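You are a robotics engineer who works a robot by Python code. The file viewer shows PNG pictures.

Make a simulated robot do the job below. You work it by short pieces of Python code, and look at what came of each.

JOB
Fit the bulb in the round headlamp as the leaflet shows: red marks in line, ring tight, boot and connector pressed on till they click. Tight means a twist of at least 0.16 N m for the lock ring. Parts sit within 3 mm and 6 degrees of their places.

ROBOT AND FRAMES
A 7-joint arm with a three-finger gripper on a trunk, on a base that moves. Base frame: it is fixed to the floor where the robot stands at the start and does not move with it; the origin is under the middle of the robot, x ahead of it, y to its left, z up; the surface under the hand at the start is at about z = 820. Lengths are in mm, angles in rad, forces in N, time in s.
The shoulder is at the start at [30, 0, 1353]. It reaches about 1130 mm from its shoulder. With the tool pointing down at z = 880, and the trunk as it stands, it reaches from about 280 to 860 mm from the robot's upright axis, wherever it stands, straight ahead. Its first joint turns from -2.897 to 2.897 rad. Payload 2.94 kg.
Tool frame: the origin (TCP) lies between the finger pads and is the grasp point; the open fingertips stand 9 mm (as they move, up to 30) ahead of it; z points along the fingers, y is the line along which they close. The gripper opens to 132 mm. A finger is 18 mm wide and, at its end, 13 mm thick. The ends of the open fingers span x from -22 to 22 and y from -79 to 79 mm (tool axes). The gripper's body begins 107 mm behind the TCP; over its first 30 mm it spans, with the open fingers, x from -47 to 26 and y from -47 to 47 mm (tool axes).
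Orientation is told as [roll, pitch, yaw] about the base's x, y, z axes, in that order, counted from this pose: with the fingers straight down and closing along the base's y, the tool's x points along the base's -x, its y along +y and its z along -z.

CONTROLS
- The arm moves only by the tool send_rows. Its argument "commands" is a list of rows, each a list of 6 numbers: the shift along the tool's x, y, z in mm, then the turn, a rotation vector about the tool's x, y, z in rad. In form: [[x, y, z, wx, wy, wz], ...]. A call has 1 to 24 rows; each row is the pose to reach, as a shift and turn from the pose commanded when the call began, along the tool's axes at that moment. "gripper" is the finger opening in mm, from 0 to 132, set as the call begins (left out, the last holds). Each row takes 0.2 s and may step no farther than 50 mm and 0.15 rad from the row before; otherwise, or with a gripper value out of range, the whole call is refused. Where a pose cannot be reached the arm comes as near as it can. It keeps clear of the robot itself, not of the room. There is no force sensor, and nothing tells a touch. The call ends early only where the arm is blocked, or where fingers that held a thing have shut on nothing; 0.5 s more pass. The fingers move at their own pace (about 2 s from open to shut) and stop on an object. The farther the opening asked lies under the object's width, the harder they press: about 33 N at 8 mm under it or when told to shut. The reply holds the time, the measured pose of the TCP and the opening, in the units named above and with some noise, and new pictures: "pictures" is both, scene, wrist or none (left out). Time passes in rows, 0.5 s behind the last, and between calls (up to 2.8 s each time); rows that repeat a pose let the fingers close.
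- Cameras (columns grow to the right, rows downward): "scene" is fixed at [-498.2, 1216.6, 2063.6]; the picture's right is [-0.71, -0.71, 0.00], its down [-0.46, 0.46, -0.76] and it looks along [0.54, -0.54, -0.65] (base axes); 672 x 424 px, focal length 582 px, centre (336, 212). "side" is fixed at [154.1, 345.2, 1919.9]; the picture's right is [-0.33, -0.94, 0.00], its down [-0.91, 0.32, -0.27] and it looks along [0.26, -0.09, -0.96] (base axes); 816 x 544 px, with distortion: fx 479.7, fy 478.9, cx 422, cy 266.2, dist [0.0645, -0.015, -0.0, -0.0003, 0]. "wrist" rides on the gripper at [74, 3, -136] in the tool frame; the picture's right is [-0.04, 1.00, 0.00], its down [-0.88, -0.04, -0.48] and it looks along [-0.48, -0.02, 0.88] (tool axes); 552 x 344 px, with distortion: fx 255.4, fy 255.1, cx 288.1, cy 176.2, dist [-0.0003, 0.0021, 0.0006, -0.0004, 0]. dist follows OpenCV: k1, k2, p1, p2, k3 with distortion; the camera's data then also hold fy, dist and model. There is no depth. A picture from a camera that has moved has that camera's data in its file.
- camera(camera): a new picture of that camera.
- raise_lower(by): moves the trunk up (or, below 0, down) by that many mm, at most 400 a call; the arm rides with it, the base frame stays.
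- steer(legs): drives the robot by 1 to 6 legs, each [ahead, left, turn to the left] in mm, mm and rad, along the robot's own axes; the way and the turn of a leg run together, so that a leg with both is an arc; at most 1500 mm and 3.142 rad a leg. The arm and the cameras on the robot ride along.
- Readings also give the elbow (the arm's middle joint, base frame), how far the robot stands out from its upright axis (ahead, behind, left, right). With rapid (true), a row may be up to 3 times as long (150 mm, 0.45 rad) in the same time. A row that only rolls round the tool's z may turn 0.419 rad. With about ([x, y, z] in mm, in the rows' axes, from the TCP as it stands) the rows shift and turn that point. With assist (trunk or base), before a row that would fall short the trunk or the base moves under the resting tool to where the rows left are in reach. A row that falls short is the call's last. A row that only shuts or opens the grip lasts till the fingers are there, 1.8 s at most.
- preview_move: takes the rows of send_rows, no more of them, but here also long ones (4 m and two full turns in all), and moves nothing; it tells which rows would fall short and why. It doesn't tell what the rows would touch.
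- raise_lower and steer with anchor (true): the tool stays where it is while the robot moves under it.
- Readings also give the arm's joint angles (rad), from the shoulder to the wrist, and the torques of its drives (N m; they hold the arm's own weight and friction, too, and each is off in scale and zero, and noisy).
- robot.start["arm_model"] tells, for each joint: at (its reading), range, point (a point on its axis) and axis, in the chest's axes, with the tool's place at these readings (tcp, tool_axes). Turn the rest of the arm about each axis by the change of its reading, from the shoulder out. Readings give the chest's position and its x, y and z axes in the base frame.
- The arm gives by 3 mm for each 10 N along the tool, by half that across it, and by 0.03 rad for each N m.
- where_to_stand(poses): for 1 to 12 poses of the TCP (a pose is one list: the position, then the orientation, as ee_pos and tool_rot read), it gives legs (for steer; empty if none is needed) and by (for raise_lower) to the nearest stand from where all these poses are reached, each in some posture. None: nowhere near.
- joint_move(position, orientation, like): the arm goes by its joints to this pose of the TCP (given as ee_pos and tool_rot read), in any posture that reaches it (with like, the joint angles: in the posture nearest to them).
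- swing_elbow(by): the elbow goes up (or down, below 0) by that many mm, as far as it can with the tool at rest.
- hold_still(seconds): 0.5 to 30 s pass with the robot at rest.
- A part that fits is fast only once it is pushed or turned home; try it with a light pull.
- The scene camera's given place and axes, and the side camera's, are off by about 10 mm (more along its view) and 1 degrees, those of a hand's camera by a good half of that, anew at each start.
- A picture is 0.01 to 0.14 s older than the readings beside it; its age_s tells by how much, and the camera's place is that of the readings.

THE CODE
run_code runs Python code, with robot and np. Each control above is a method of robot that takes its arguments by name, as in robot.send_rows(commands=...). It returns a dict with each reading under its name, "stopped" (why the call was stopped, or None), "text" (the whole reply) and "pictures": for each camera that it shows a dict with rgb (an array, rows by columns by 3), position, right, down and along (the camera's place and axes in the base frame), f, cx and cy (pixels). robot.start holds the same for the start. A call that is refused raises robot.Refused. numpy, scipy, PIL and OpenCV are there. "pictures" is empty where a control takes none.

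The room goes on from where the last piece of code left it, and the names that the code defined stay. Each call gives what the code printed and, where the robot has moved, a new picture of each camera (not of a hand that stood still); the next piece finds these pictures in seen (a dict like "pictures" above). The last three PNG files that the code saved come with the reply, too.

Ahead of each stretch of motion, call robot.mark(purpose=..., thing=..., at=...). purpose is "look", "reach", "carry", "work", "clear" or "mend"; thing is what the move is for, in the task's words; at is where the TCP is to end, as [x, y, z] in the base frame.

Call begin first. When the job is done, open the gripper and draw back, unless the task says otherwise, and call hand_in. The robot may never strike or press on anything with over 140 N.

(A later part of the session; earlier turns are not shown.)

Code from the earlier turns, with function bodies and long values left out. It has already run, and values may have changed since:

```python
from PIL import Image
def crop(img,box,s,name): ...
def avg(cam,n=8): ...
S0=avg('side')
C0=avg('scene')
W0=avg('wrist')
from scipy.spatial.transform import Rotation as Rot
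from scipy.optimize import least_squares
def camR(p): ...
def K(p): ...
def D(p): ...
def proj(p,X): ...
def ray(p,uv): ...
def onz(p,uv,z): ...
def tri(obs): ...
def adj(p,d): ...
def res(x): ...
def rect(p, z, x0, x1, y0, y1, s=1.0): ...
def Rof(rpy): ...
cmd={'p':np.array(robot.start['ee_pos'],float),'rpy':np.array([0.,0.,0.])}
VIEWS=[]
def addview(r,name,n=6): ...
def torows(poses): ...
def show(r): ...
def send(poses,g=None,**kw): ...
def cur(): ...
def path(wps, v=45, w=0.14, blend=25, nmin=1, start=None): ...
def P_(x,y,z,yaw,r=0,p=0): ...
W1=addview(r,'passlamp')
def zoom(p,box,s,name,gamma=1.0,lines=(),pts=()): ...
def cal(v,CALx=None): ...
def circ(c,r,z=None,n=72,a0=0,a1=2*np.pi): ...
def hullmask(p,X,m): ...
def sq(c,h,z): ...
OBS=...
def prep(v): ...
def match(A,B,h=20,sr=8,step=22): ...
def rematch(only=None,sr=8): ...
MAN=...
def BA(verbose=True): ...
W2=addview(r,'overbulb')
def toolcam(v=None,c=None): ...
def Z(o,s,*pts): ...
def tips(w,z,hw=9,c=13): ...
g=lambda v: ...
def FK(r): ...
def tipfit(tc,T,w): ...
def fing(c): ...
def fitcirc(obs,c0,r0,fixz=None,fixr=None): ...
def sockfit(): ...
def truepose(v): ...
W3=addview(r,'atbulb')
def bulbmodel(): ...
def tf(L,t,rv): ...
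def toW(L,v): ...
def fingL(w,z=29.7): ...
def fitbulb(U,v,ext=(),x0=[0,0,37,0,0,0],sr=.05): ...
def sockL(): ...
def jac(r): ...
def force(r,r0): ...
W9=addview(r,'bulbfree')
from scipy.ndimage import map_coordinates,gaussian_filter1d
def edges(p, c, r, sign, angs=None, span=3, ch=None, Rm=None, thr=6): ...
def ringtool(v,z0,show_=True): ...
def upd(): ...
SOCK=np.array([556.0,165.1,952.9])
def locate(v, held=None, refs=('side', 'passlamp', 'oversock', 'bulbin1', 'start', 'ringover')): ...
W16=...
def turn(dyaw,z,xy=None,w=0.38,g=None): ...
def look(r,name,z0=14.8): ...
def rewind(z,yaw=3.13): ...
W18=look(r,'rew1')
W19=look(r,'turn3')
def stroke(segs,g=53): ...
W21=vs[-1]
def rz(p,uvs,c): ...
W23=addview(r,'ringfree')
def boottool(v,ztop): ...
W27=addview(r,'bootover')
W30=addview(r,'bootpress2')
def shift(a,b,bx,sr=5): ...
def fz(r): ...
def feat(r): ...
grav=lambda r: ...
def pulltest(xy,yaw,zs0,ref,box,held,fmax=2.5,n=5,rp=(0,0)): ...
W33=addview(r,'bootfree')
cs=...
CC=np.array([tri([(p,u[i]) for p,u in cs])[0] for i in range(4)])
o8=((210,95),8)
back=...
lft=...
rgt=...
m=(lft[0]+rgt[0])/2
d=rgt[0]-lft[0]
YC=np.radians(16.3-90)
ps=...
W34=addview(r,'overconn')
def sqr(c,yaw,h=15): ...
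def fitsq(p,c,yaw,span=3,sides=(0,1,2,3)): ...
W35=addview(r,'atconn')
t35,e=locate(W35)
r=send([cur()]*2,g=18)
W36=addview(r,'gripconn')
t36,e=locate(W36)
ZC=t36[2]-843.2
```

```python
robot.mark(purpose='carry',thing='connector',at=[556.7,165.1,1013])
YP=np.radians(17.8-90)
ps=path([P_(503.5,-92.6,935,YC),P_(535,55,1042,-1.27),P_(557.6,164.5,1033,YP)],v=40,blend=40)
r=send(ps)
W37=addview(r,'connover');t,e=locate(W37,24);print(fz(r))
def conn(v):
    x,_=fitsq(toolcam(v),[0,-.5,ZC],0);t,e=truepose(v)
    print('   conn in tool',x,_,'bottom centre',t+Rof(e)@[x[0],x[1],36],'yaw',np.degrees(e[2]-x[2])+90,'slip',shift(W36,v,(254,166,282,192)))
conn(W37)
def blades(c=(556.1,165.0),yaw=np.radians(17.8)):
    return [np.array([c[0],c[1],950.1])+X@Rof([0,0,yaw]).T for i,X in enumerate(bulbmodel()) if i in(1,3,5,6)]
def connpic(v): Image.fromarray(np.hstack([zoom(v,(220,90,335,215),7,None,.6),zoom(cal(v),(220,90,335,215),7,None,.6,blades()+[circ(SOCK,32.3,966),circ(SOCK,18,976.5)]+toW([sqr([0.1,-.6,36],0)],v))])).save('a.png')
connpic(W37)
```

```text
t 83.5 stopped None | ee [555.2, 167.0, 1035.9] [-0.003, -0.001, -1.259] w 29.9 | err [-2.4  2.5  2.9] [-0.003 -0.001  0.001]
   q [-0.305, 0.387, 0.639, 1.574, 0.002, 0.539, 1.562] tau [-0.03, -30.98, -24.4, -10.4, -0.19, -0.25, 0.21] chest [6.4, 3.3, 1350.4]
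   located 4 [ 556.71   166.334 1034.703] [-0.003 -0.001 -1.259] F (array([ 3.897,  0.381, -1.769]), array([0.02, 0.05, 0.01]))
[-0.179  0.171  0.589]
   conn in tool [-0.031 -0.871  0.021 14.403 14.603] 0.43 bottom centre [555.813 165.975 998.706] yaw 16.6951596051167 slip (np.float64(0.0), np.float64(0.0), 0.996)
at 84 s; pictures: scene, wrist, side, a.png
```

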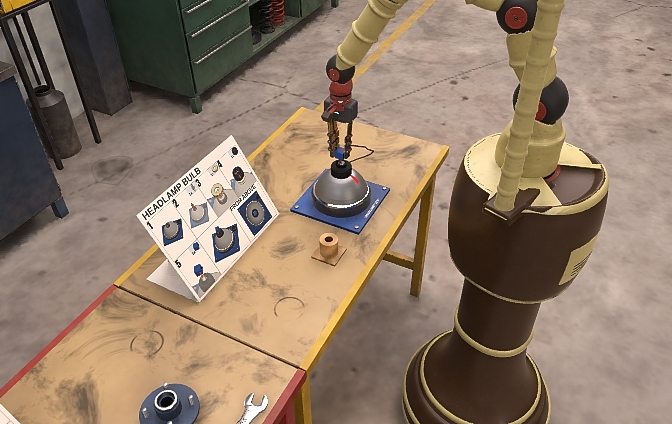

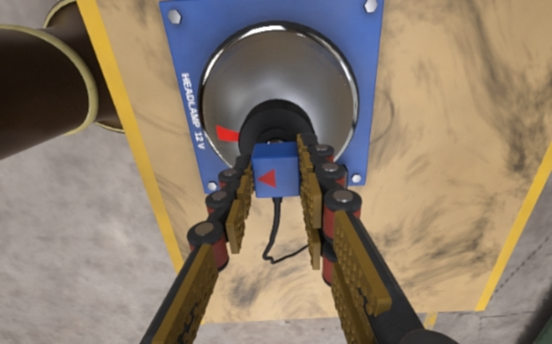

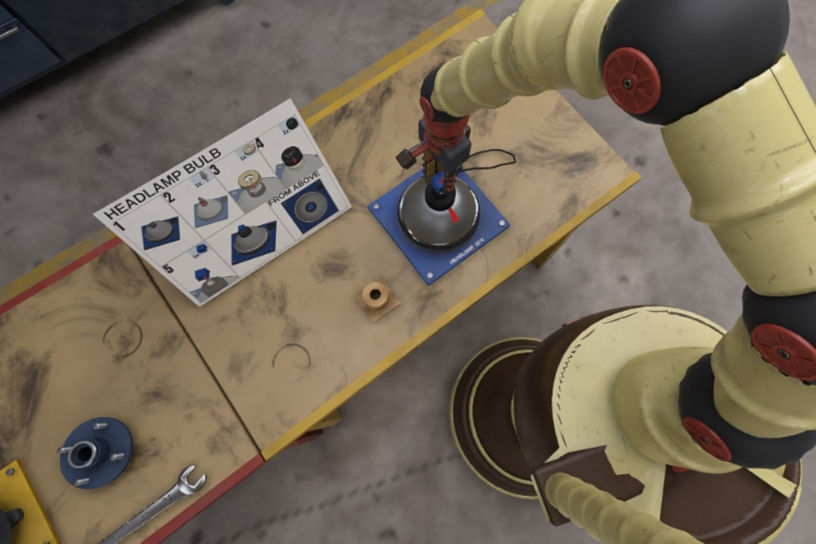

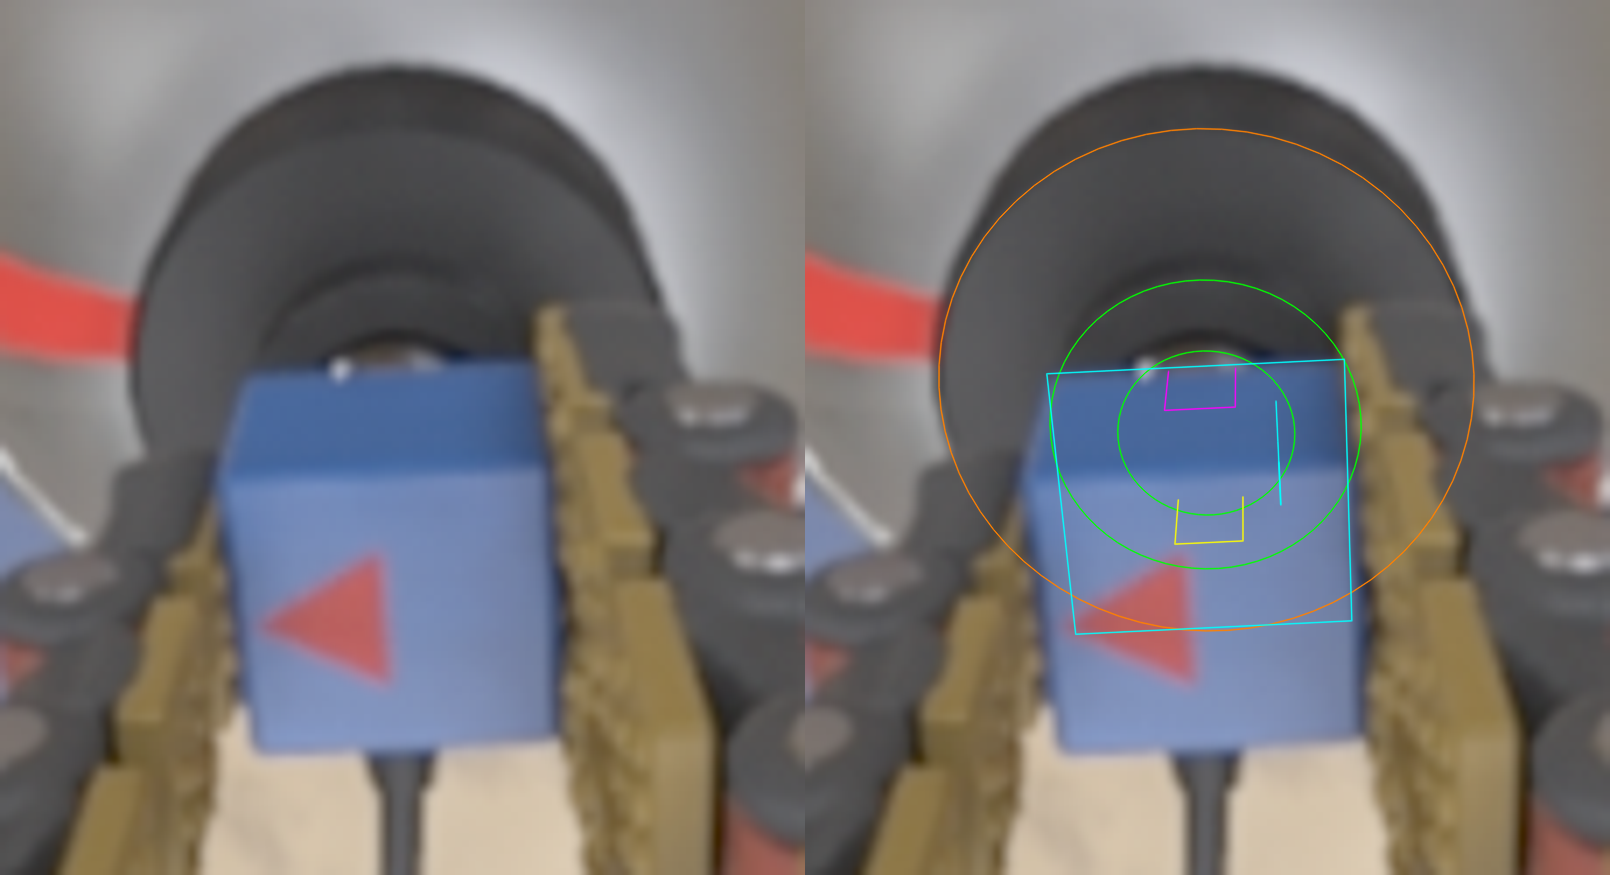

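```python
B=prep(W37);Image.fromarray(np.clip(B[1]*1500+128*B[2],0,255).astype(np.uint8)).save('b.png')
p=cal(W33)
print('boot in W33',fitcirc([(p,edges(p,[556,165,936.2],33.5,1,np.r_[140:188:4,206:226:4]))],[556,165,936],33.5,fixz=936.2),fitcirc([(p,edges(p,[556,165,966],32.4,1,np.r_[-50:60:5],thr=3))],[556,165,966],32.4,fixz=966))
p=cal(W37)
print('boot in W37',fitcirc([(p,edges(p,[556,165,936.2],33.5,1,np.r_[65:155:4]))],[556,165,936],33.5,fixz=936.2))
BOLT={n:tri([(cal({v['name']:v for v in [S0,C0]+VIEWS}[a]),uv) for a,uv in MAN[n].items()])[0] for n in('boltA','boltB','boltC','boltD')}
zoom(p,(150,0,400,200),5,'a.png',1,pts=list(BOLT.values()));
```

```text
boot in W33 (array([556.853, 164.898, 936.2  ,  34.093]), np.float64(0.04)) (array([556.296, 164.777, 966.   ,  31.947]), np.float64(0.08))
boot in W37 (array([555.78 , 165.175, 936.2  ,  33.536]), np.float64(0.07))
at 84 s; pictures: b.png, a.png
```

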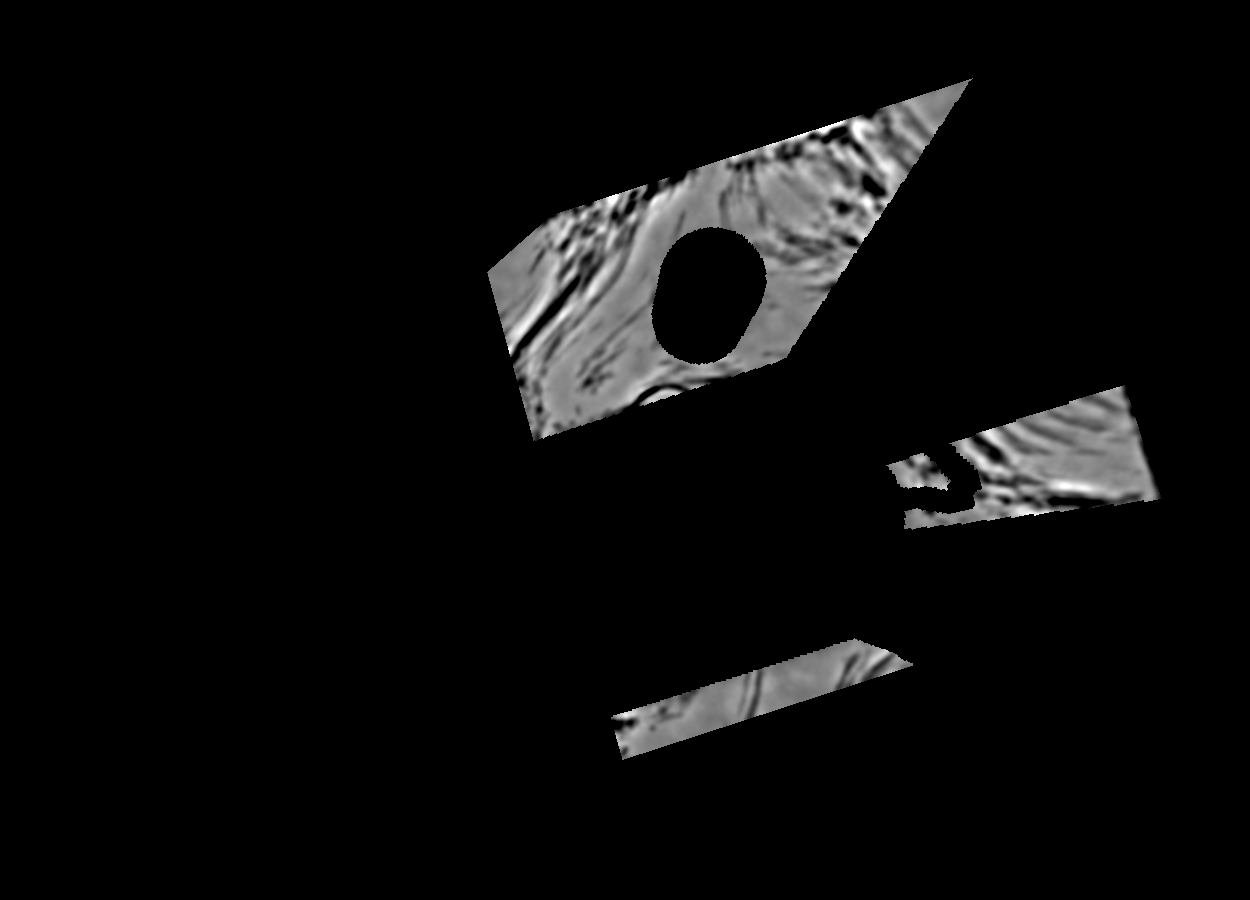

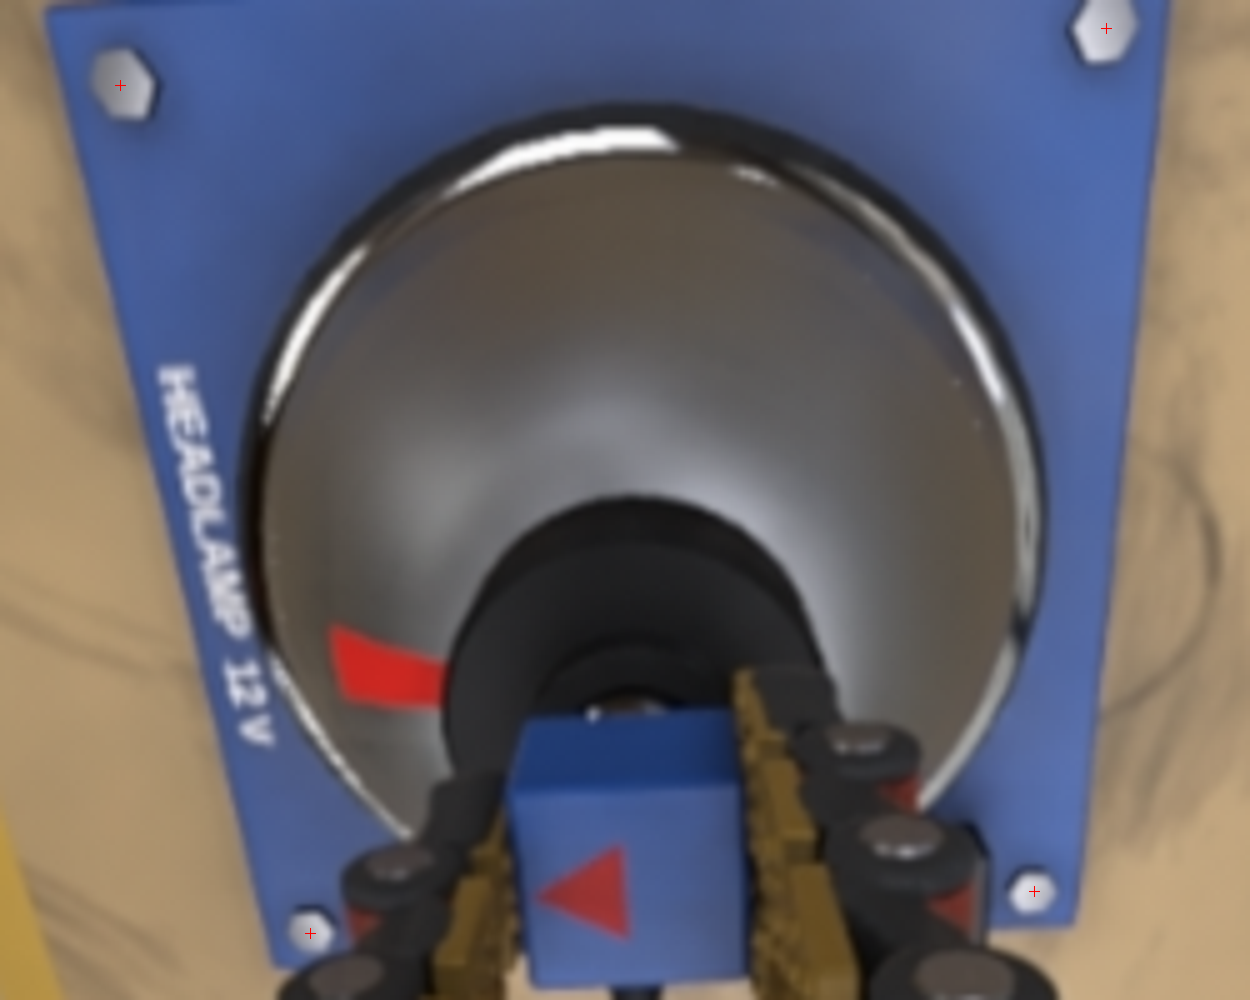

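```python
robot.mark(purpose='work',thing='connector',at=[556.6,165.2,1013])
XY=(557.7,163.5)
def cstep(zs):
    r=send([P_(*XY,z,YP) for z in zs])
    v=addview(r,'c%d'%len(VIEWS),4);t,e=locate(v,24,refs=('side','connover'));F=fz(r);print('   force',F);conn(v);return v,F
v,F=cstep((1030,1026,1022,1019))
if F[2]>-3: v,F=cstep((1015,1011,1009))
connpic(v)
```

```text
t 84.7 stopped None | ee [555.2, 166.1, 1020.5] [-0.003, -0.001, -1.259] w 29.9 | err [-2.5  2.6  1.5] [-0.003 -0.001  0.001]
   q [-0.304, 0.41, 0.648, 1.564, 0.002, 0.52, 1.56] tau [-0.34, -28.38, -22.89, -9.82, -0.21, -0.53, 0.16] chest [5.3, 2.4, 1350.9]
   located 10 [ 556.436  165.229 1022.186] [-0.004 -0.001 -1.259] F (array([ 5.034,  1.32 , -7.223]), array([ 0.  , -0.23, -0.04]))
   force [ 0.867  0.695 -4.094]
   conn in tool [ 0.033 -0.899  0.016 14.37  14.65 ] 0.55 bottom centre [555.431 164.912 986.19 ] yaw 16.95330572620125 slip (np.float64(0.0), np.float64(0.0), 0.995)
at 85 s; pictures: scene, wrist, side, a.png
```

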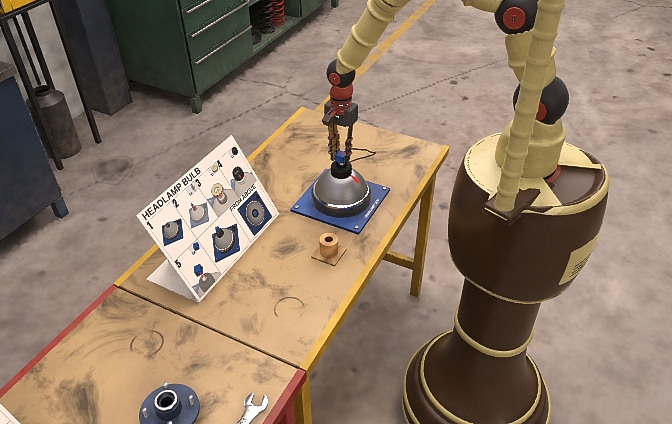

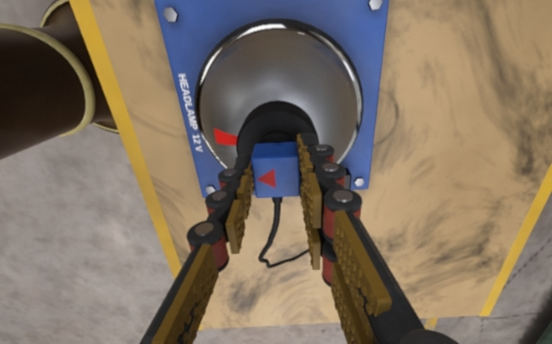

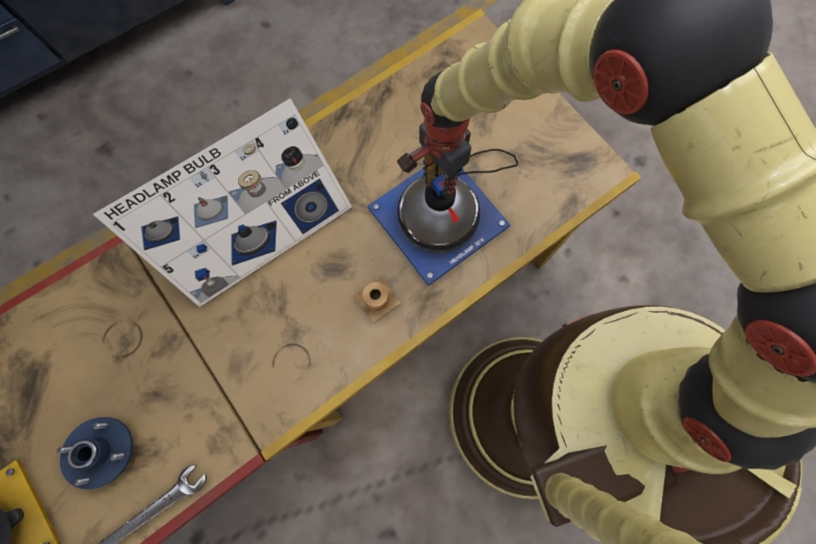

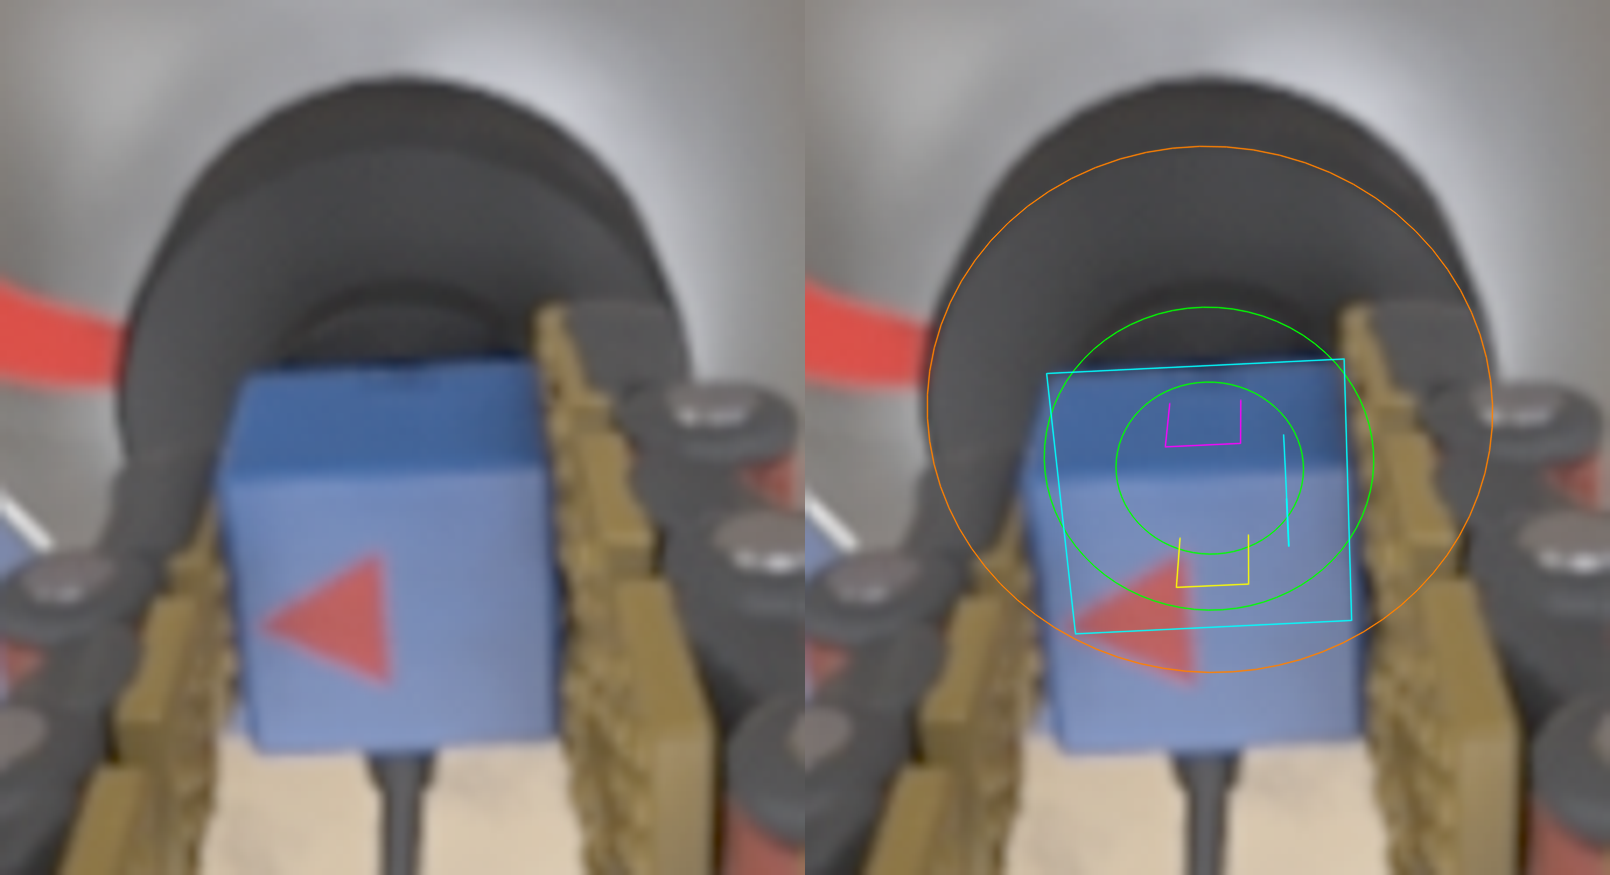

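```python
XY=(557.9,163.6)
v,F=cstep((1016,1013))
connpic(v)
```

```text
t 85.4 stopped None | ee [555.9, 166.5, 1017.5] [-0.001, -0.001, -1.259] w 29.9 | err [-2.   2.9  4.5] [-0.001 -0.001  0.001]
   q [-0.304, 0.417, 0.649, 1.557, 0.002, 0.517, 1.56] tau [0.93, -24.98, -20.17, -8.47, -0.2, -0.55, 0.1] chest [4.6, 2.4, 1351.0]
   located 8 [ 556.893  165.111 1018.346] [-0.001 -0.001 -1.258] F (array([  6.07 ,  -0.796, -13.606]), array([ 0.01, -0.25, -0.1 ]))
   force [  1.301  -0.185 -10.272]
   conn in tool [ 0.052 -0.908  0.013 14.277 14.655] 0.49 bottom centre [555.978 164.827 982.347] yaw 17.15973759304076 slip (np.float64(0.0), np.float64(0.0), 0.995)
at 85 s; pictures: scene, wrist, side, a.png
```

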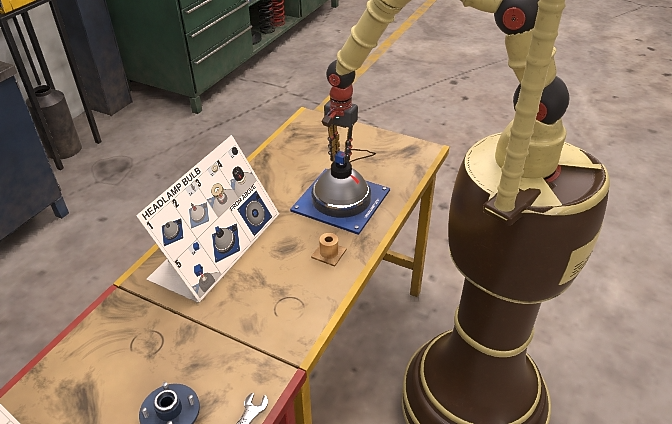

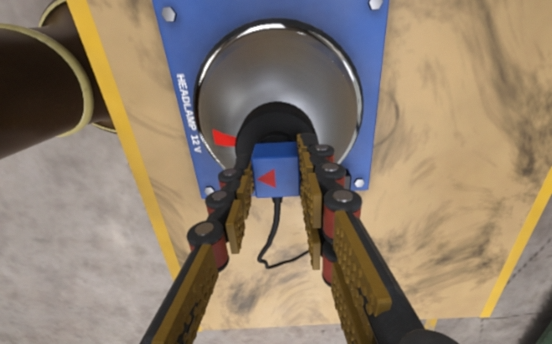

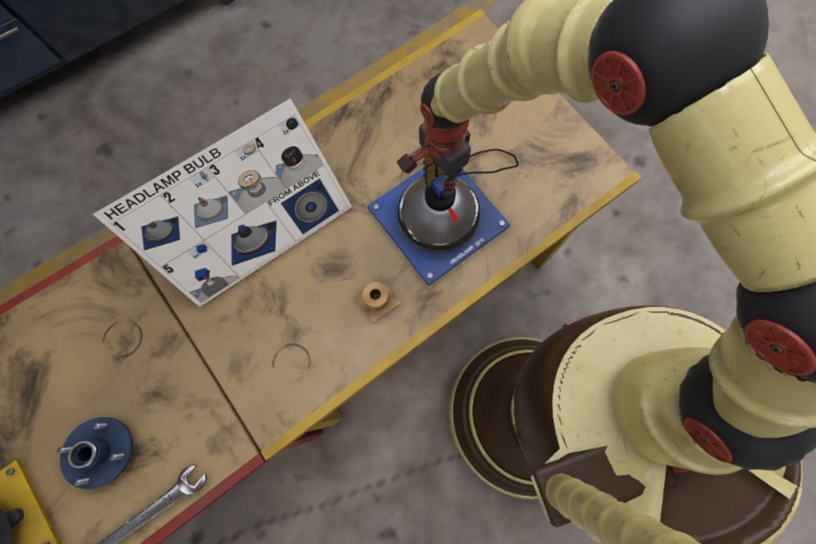

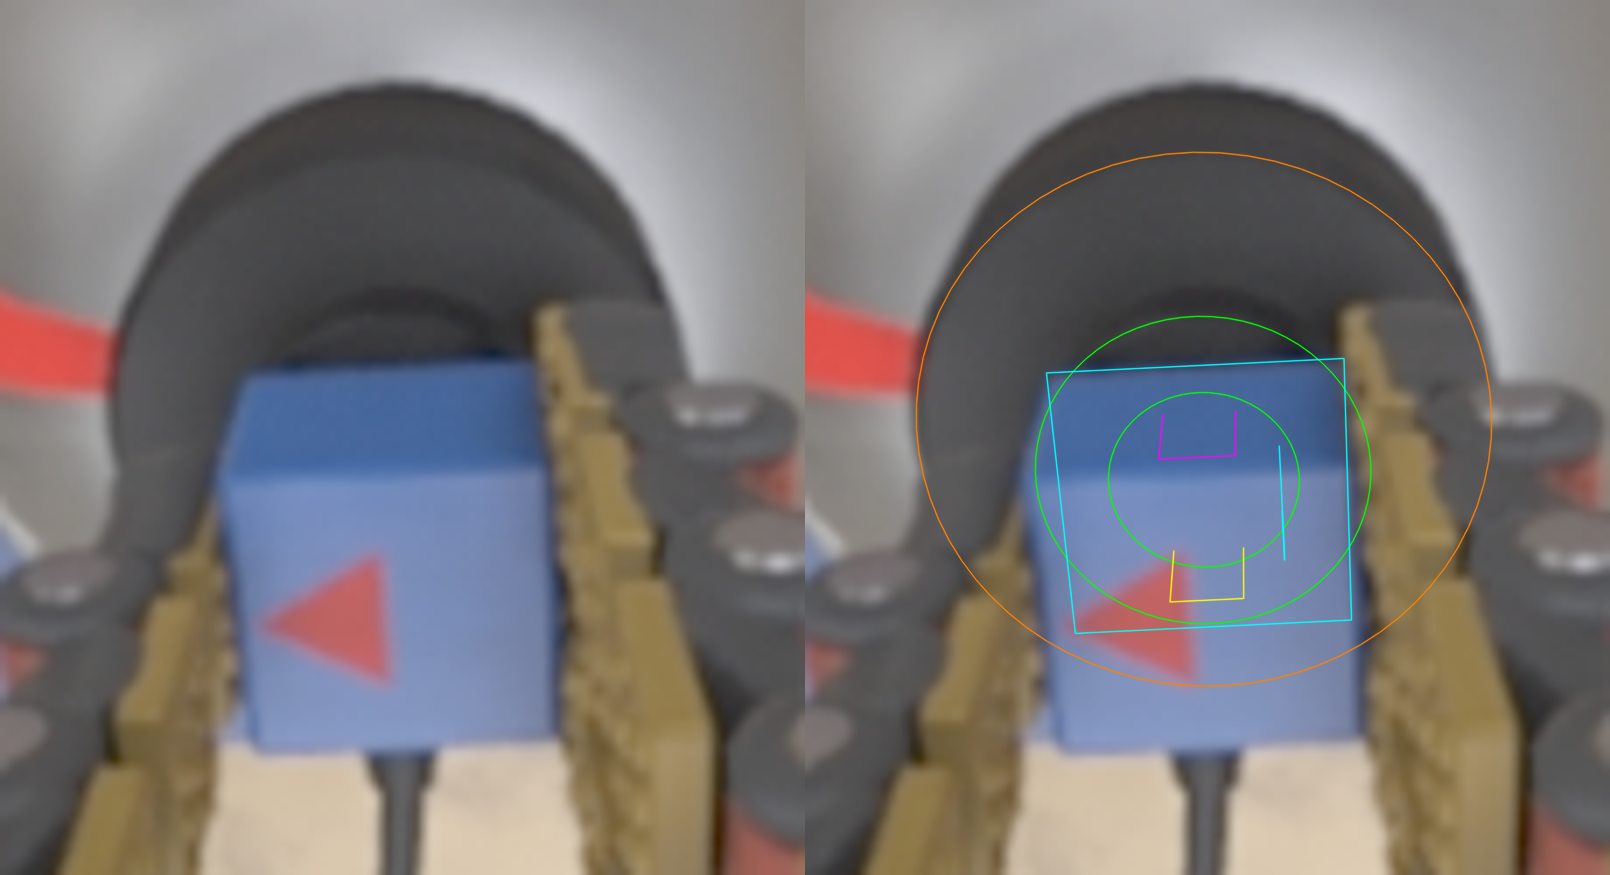

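```python
v,F=cstep((1009,1005,1002,1000.5))
connpic(v)
Cx=avg('scene',4);zoom(cal(Cx),(318,140,366,190),20,'b.png',.6,[sqr([556.1,165,977.3],.311)]);
```

```text
t 86.4 stopped None | ee [555.6, 165.9, 1013.9] [-0.001, -0.001, -1.259] w 29.9 | err [-2.3  2.3 13.4] [-0.001 -0.001  0.001]
   q [-0.302, 0.435, 0.651, 1.545, 0.002, 0.511, 1.56] tau [-0.18, -17.56, -13.95, -6.31, -0.16, -1.62, 0.13] chest [2.9, 2.6, 1351.3]
   located 10 [ 557.282  165.971 1013.244] [-0.002 -0.003 -1.259] F (array([  7.343,   1.693, -28.756]), array([ 0.05, -1.32, -0.07]))
   force [  4.715   1.971 -28.165]
   conn in tool [ 0.102 -0.858  0.013 14.391 14.652] 0.51 bottom centre [556.399 165.697 977.246] yaw 17.127191314562168 slip (np.float64(0.0), np.float64(0.0), 0.995)
at 86 s; pictures: scene, wrist, side, a.png, b.png
```

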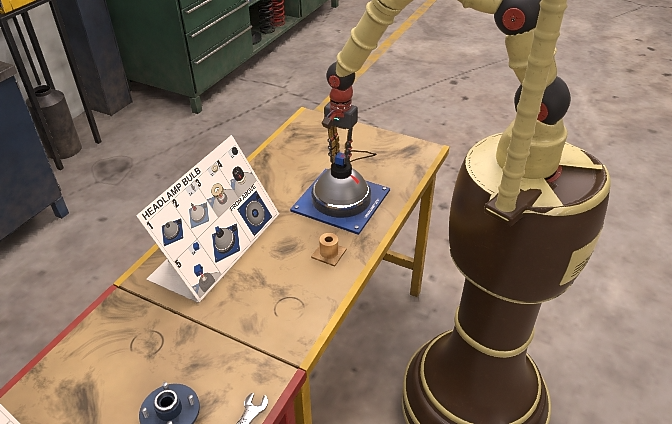

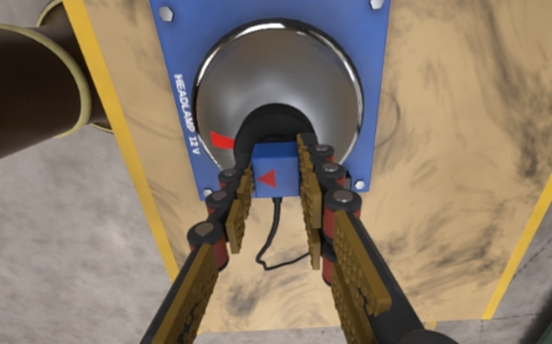

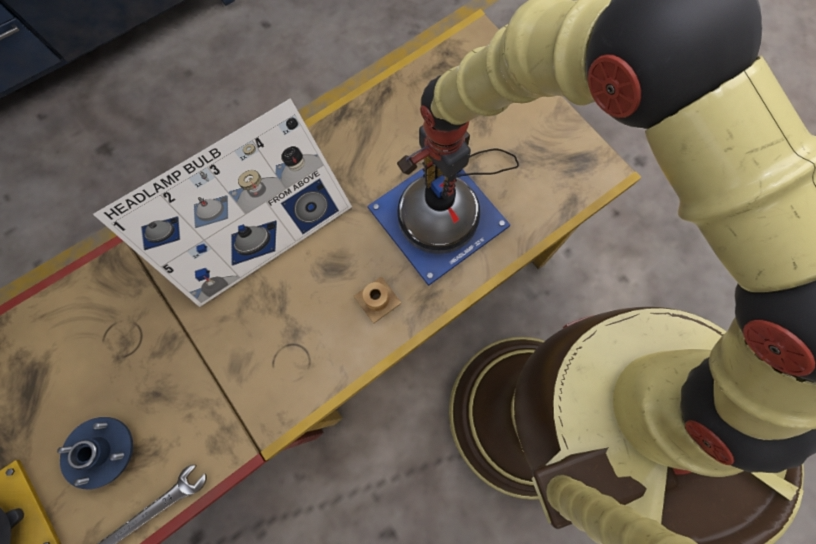

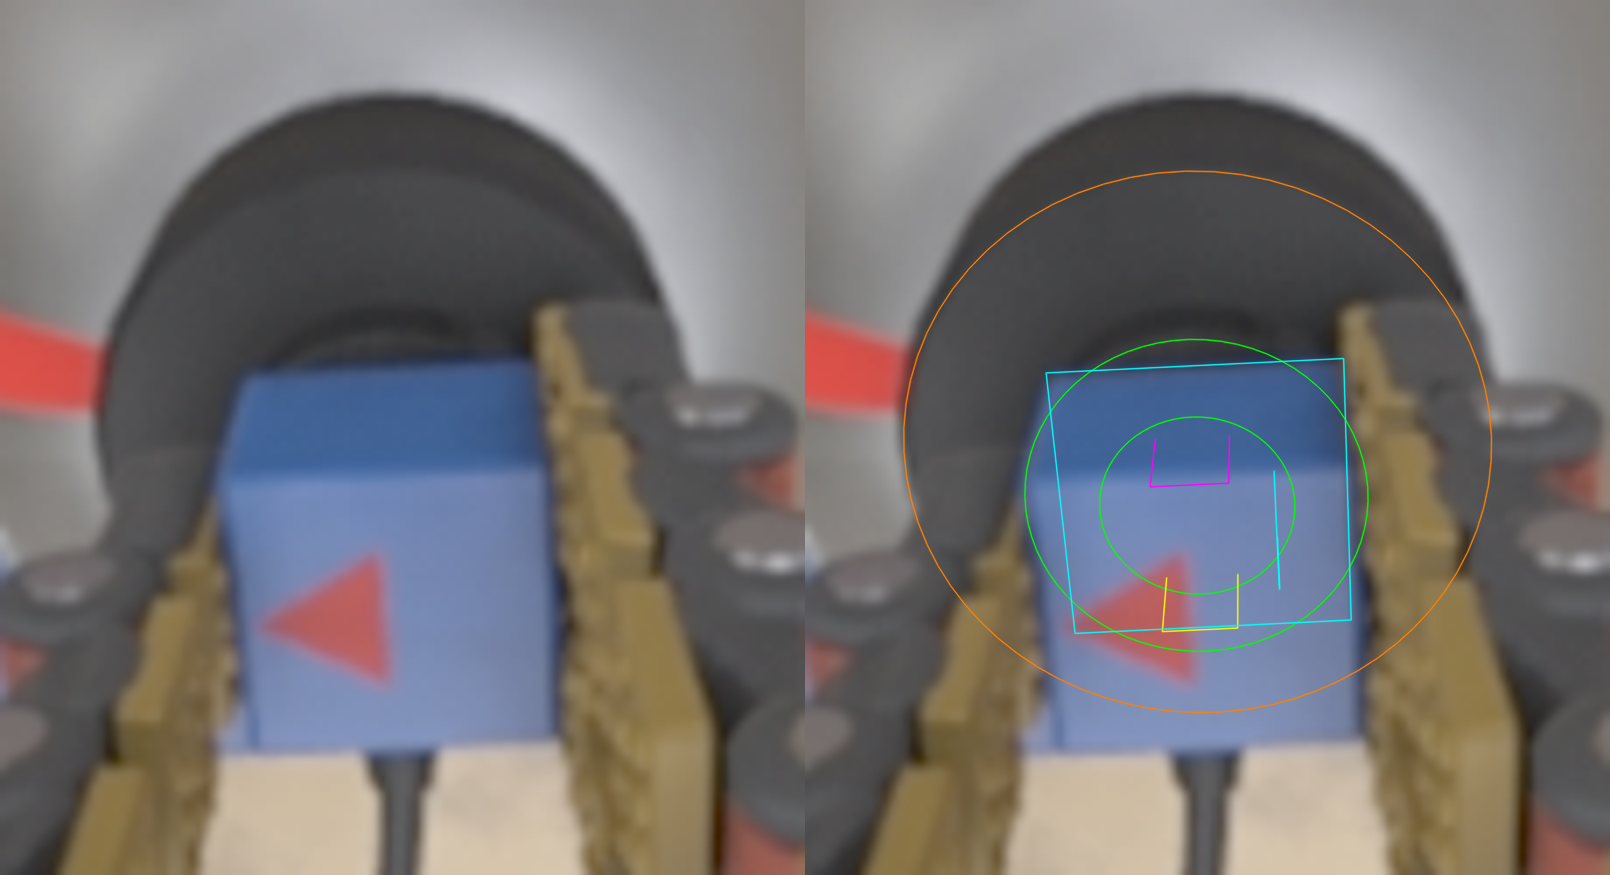

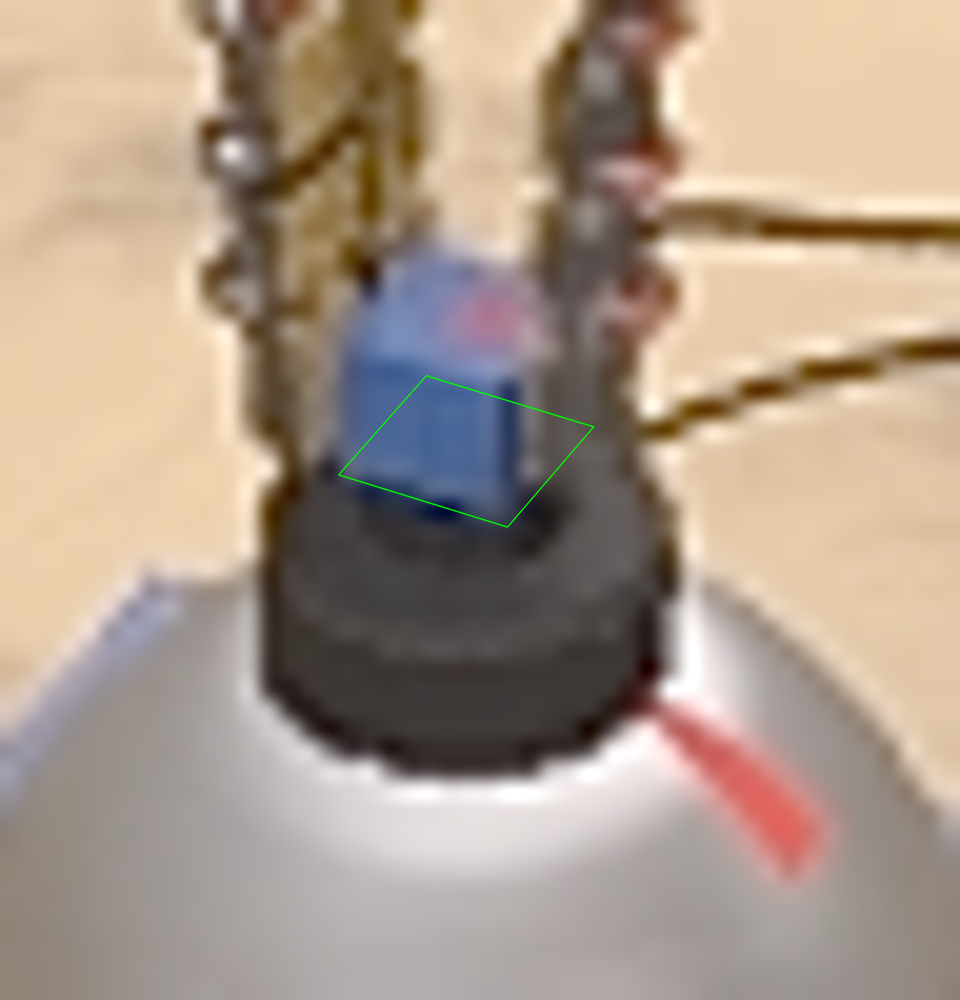

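```python
VC=v
v,F=cstep((998.5,))
print('boot edge',shift(VC,v,(240,98,310,118)),shift(VC,v,(205,128,240,155)))
moved=truepose(VC)[0][2]-truepose(v)[0][2];print('moved',moved)
if abs(shift(VC,v,(205,128,240,155))[1])<0.3:
    zs=(1003,1007,1009)
    for i in range(4):
        v,F=cstep(zs);print('   lamp shift',shift(VC,v,(205,128,240,155)))
        if F[2]>2.0 or truepose(v)[0][2]>1015.5: break
        zs=[cmd['p'][2]+float(np.clip((3.5-F[2])/2.8,0.6,3.5))]
connpic(v)
```

```text
t 86.8 stopped None | ee [555.6, 165.9, 1013.9] [-0.001, -0.001, -1.259] w 29.9 | err [-2.3  2.3 15.4] [-0.001 -0.001  0.001]
   q [-0.304, 0.436, 0.649, 1.543, 0.0, 0.513, 1.562] tau [-0.01, -15.64, -12.93, -5.97, -0.29, -1.8, 0.19] chest [1.4, 1.5, 1351.8]
   located 10 [ 557.278  165.951 1013.203] [-0.002 -0.003 -1.259] F (array([  8.625,   1.778, -32.727]), array([-0.08, -1.5 , -0.01]))
   force [  5.634   1.526 -31.463]
   conn in tool [ 0.109 -0.806  0.009 14.394 14.664] 0.51 bottom centre [556.448 165.679 977.204] yaw 17.329527527731884 slip (np.float64(0.0), np.float64(0.0), 0.995)
boot edge (np.float64(0.0), np.float64(0.0), 1.0) (np.float64(0.0), np.float64(0.0), 0.999)
moved 0.05596579206599017
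t 87.6 stopped None | ee [555.7, 165.9, 1013.9] [-0.003, -0.001, -1.259] w 29.9 | err [-2.2  2.3  4.9] [-0.003 -0.001  0.001]
   q [-0.304, 0.426, 0.653, 1.553, 0.0, 0.51, 1.562] tau [0.06, -27.6, -21.08, -8.5, -0.25, -0.47, 0.15] chest [6.0, 2.7, 1351.4]
   located 10 [ 557.235  165.962 1013.244] [-0.003 -0.003 -1.259] F (array([ 2.951, -0.103, -7.638]), array([-0.04, -0.17, -0.05]))
   force [ 0.658  0.13  -7.3  ]
   conn in tool [ 0.08  -0.789  0.01  14.348 14.637] 0.51 bottom centre [556.382 165.649 977.247] yaw 17.27514140312867 slip (np.float64(0.0), np.float64(0.0), 0.995)
   lamp shift (np.float64(0.125), np.float64(-0.125), 0.998)
t 88.0 stopped None | ee [555.5, 165.6, 1014.0] [-0.001, 0.001, -1.259] w 29.9 | err [-2.4  2.   1.5] [-0.001  0.001  0.001]
   q [-0.302, 0.421, 0.654, 1.559, 0.005, 0.504, 1.555] tau [1.09, -30.49, -22.92, -8.79, -0.25, 0.16, 0.15] chest [6.3, 2.9, 1350.8]
   located 9 [ 557.075  165.183 1013.883] [-0.002  0.001 -1.258] F (array([ 1.486, -2.533, -1.082]), array([-0.04,  0.46, -0.05]))
   force [-1.336 -1.356 -0.346]
   conn in tool [ 0.012 -0.781  0.016 14.413 14.699] 0.52 bottom centre [556.247 164.958 977.884] yaw 17.016806610349505 slip (np.float64(0.0), np.float64(0.0), 0.994)
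   lamp shift (np.float64(0.25), np.float64(-0.125), 0.997)
t 88.4 stopped None | ee [555.3, 165.6, 1014.1] [0.0, 0.0, -1.257] w 29.9 | err [-2.6    2.     0.226] [0.    0.    0.003]
   q [-0.302, 0.417, 0.654, 1.562, 0.003, 0.501, 1.557] tau [-0.07, -32.02, -24.05, -8.53, -0.01, 0.6, 0.07] chest [7.9, 3.0, 1352.8]
   located 9 [ 557.002  165.31  1013.858] [-0.001  0.    -1.258] F (array([-0.94 , -1.056,  3.092]), array([ 0.2 ,  0.9 , -0.13]))
   force [-3.595  0.014  3.844]
   conn in tool [ 0.002 -0.747  0.013 14.292 14.699] 0.47 bottom centre [556.25  165.071 977.859] yaw 17.16330730998631 slip (np.float64(0.0), np.float64(0.0), 0.994)
   lamp shift (np.float64(0.25), np.float64(-0.125), 0.996)
at 88 s; pictures: scene, wrist, side, a.png
```

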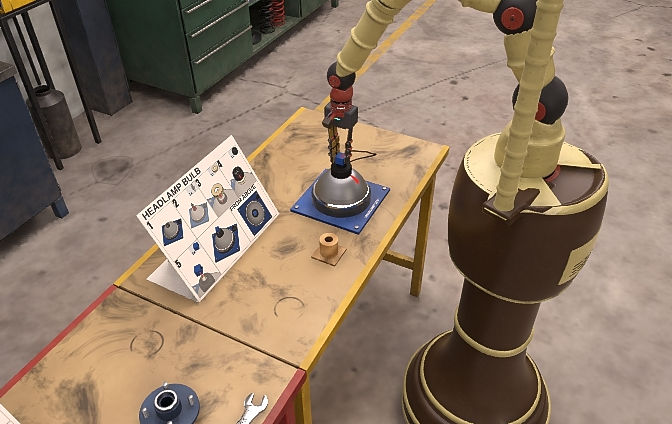

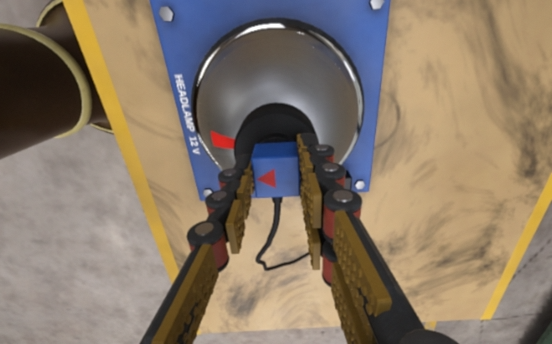

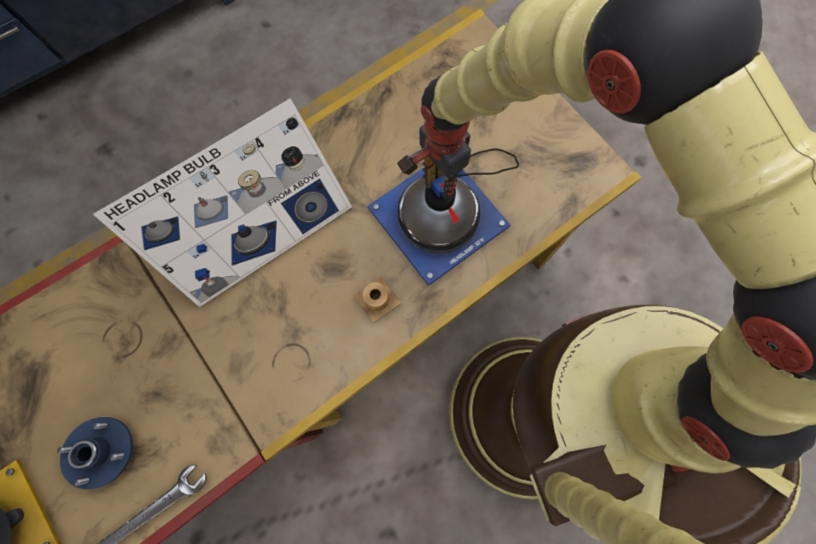

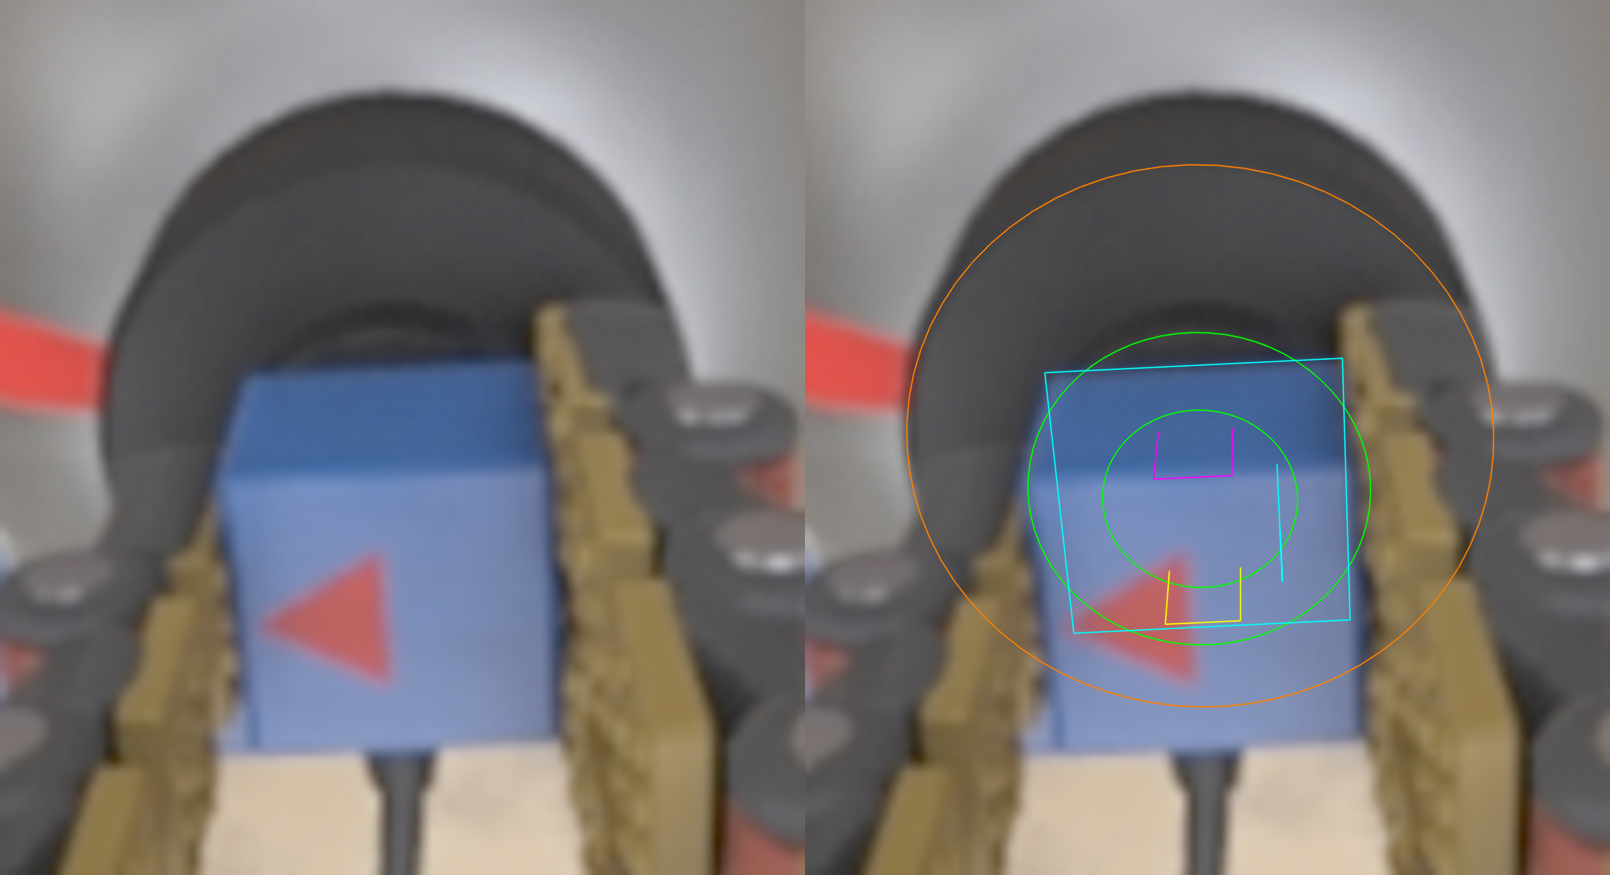

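```python
robot.mark(purpose='clear',thing='connector',at=[557,164,1130])
r=send([P_(*XY,1012,YP)],g=64)
WF0=addview(r,'connfree');locate(WF0,24,refs=('side','connover'))
print(fitsq(cal(WF0),[556.1,165,1002.2],.311))
r=send(path([P_(*XY,1130,YP)],v=36))
WF=addview(r,'final');locate(WF,None,refs=('side','connover'))
print(fitsq(cal(WF),[556.1,165,1002.2],.311))
CF=avg('scene',4);SF=avg('side',4)
zoom(cal(WF),(170,0,390,180),6,'a.png',.8)
zoom(cal(CF),(300,130,390,220),11,'b.png',.7)
zoom(cal(SF),(380,140,530,270),7,'c.png',.7);
```

```text
t 90.0 stopped None | ee [556.1, 164.3, 1013.8] [-0.002, -0.001, -1.257] w 64.3 | err [-1.8  0.7  1.8] [-0.002 -0.001  0.003]
   q [-0.302, 0.419, 0.654, 1.56, -0.002, 0.504, 1.56] tau [0.48, -30.44, -24.64, -10.2, -0.11, -0.27, 0.11] chest [6.6, 2.7, 1352.0]
   located 10 [ 555.816  163.312 1014.165] [-0.002 -0.002 -1.257] F (array([ 4.481, -0.434, -2.668]), array([ 0.1 ,  0.03, -0.09]))
(array([556.729, 164.621,   0.302,  14.596,  14.551]), np.float64(0.22))
t 91.5 stopped None | ee [555.0, 163.5, 1132.4] [-0.002, -0.001, -1.257] w 64.3 | err [-2.9 -0.1  2.4] [-0.002 -0.001  0.003]
   q [-0.304, 0.246, 0.569, 1.627, -0.002, 0.696, 1.562] tau [-0.17, -28.14, -25.02, -12.44, -0.24, -0.22, 0.17] chest [6.1, 2.5, 1352.0]
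   located 14 [ 555.207  164.518 1131.499] [-0.002 -0.002 -1.258] F (array([12.146,  3.208, -8.924]), array([-0.03,  0.08, -0.03]))
(array([557.314, 165.037,   0.299,  15.075,  14.761]), np.float64(0.13))
at 91 s; pictures: scene, wrist, side, a.png, b.png, c.png
```

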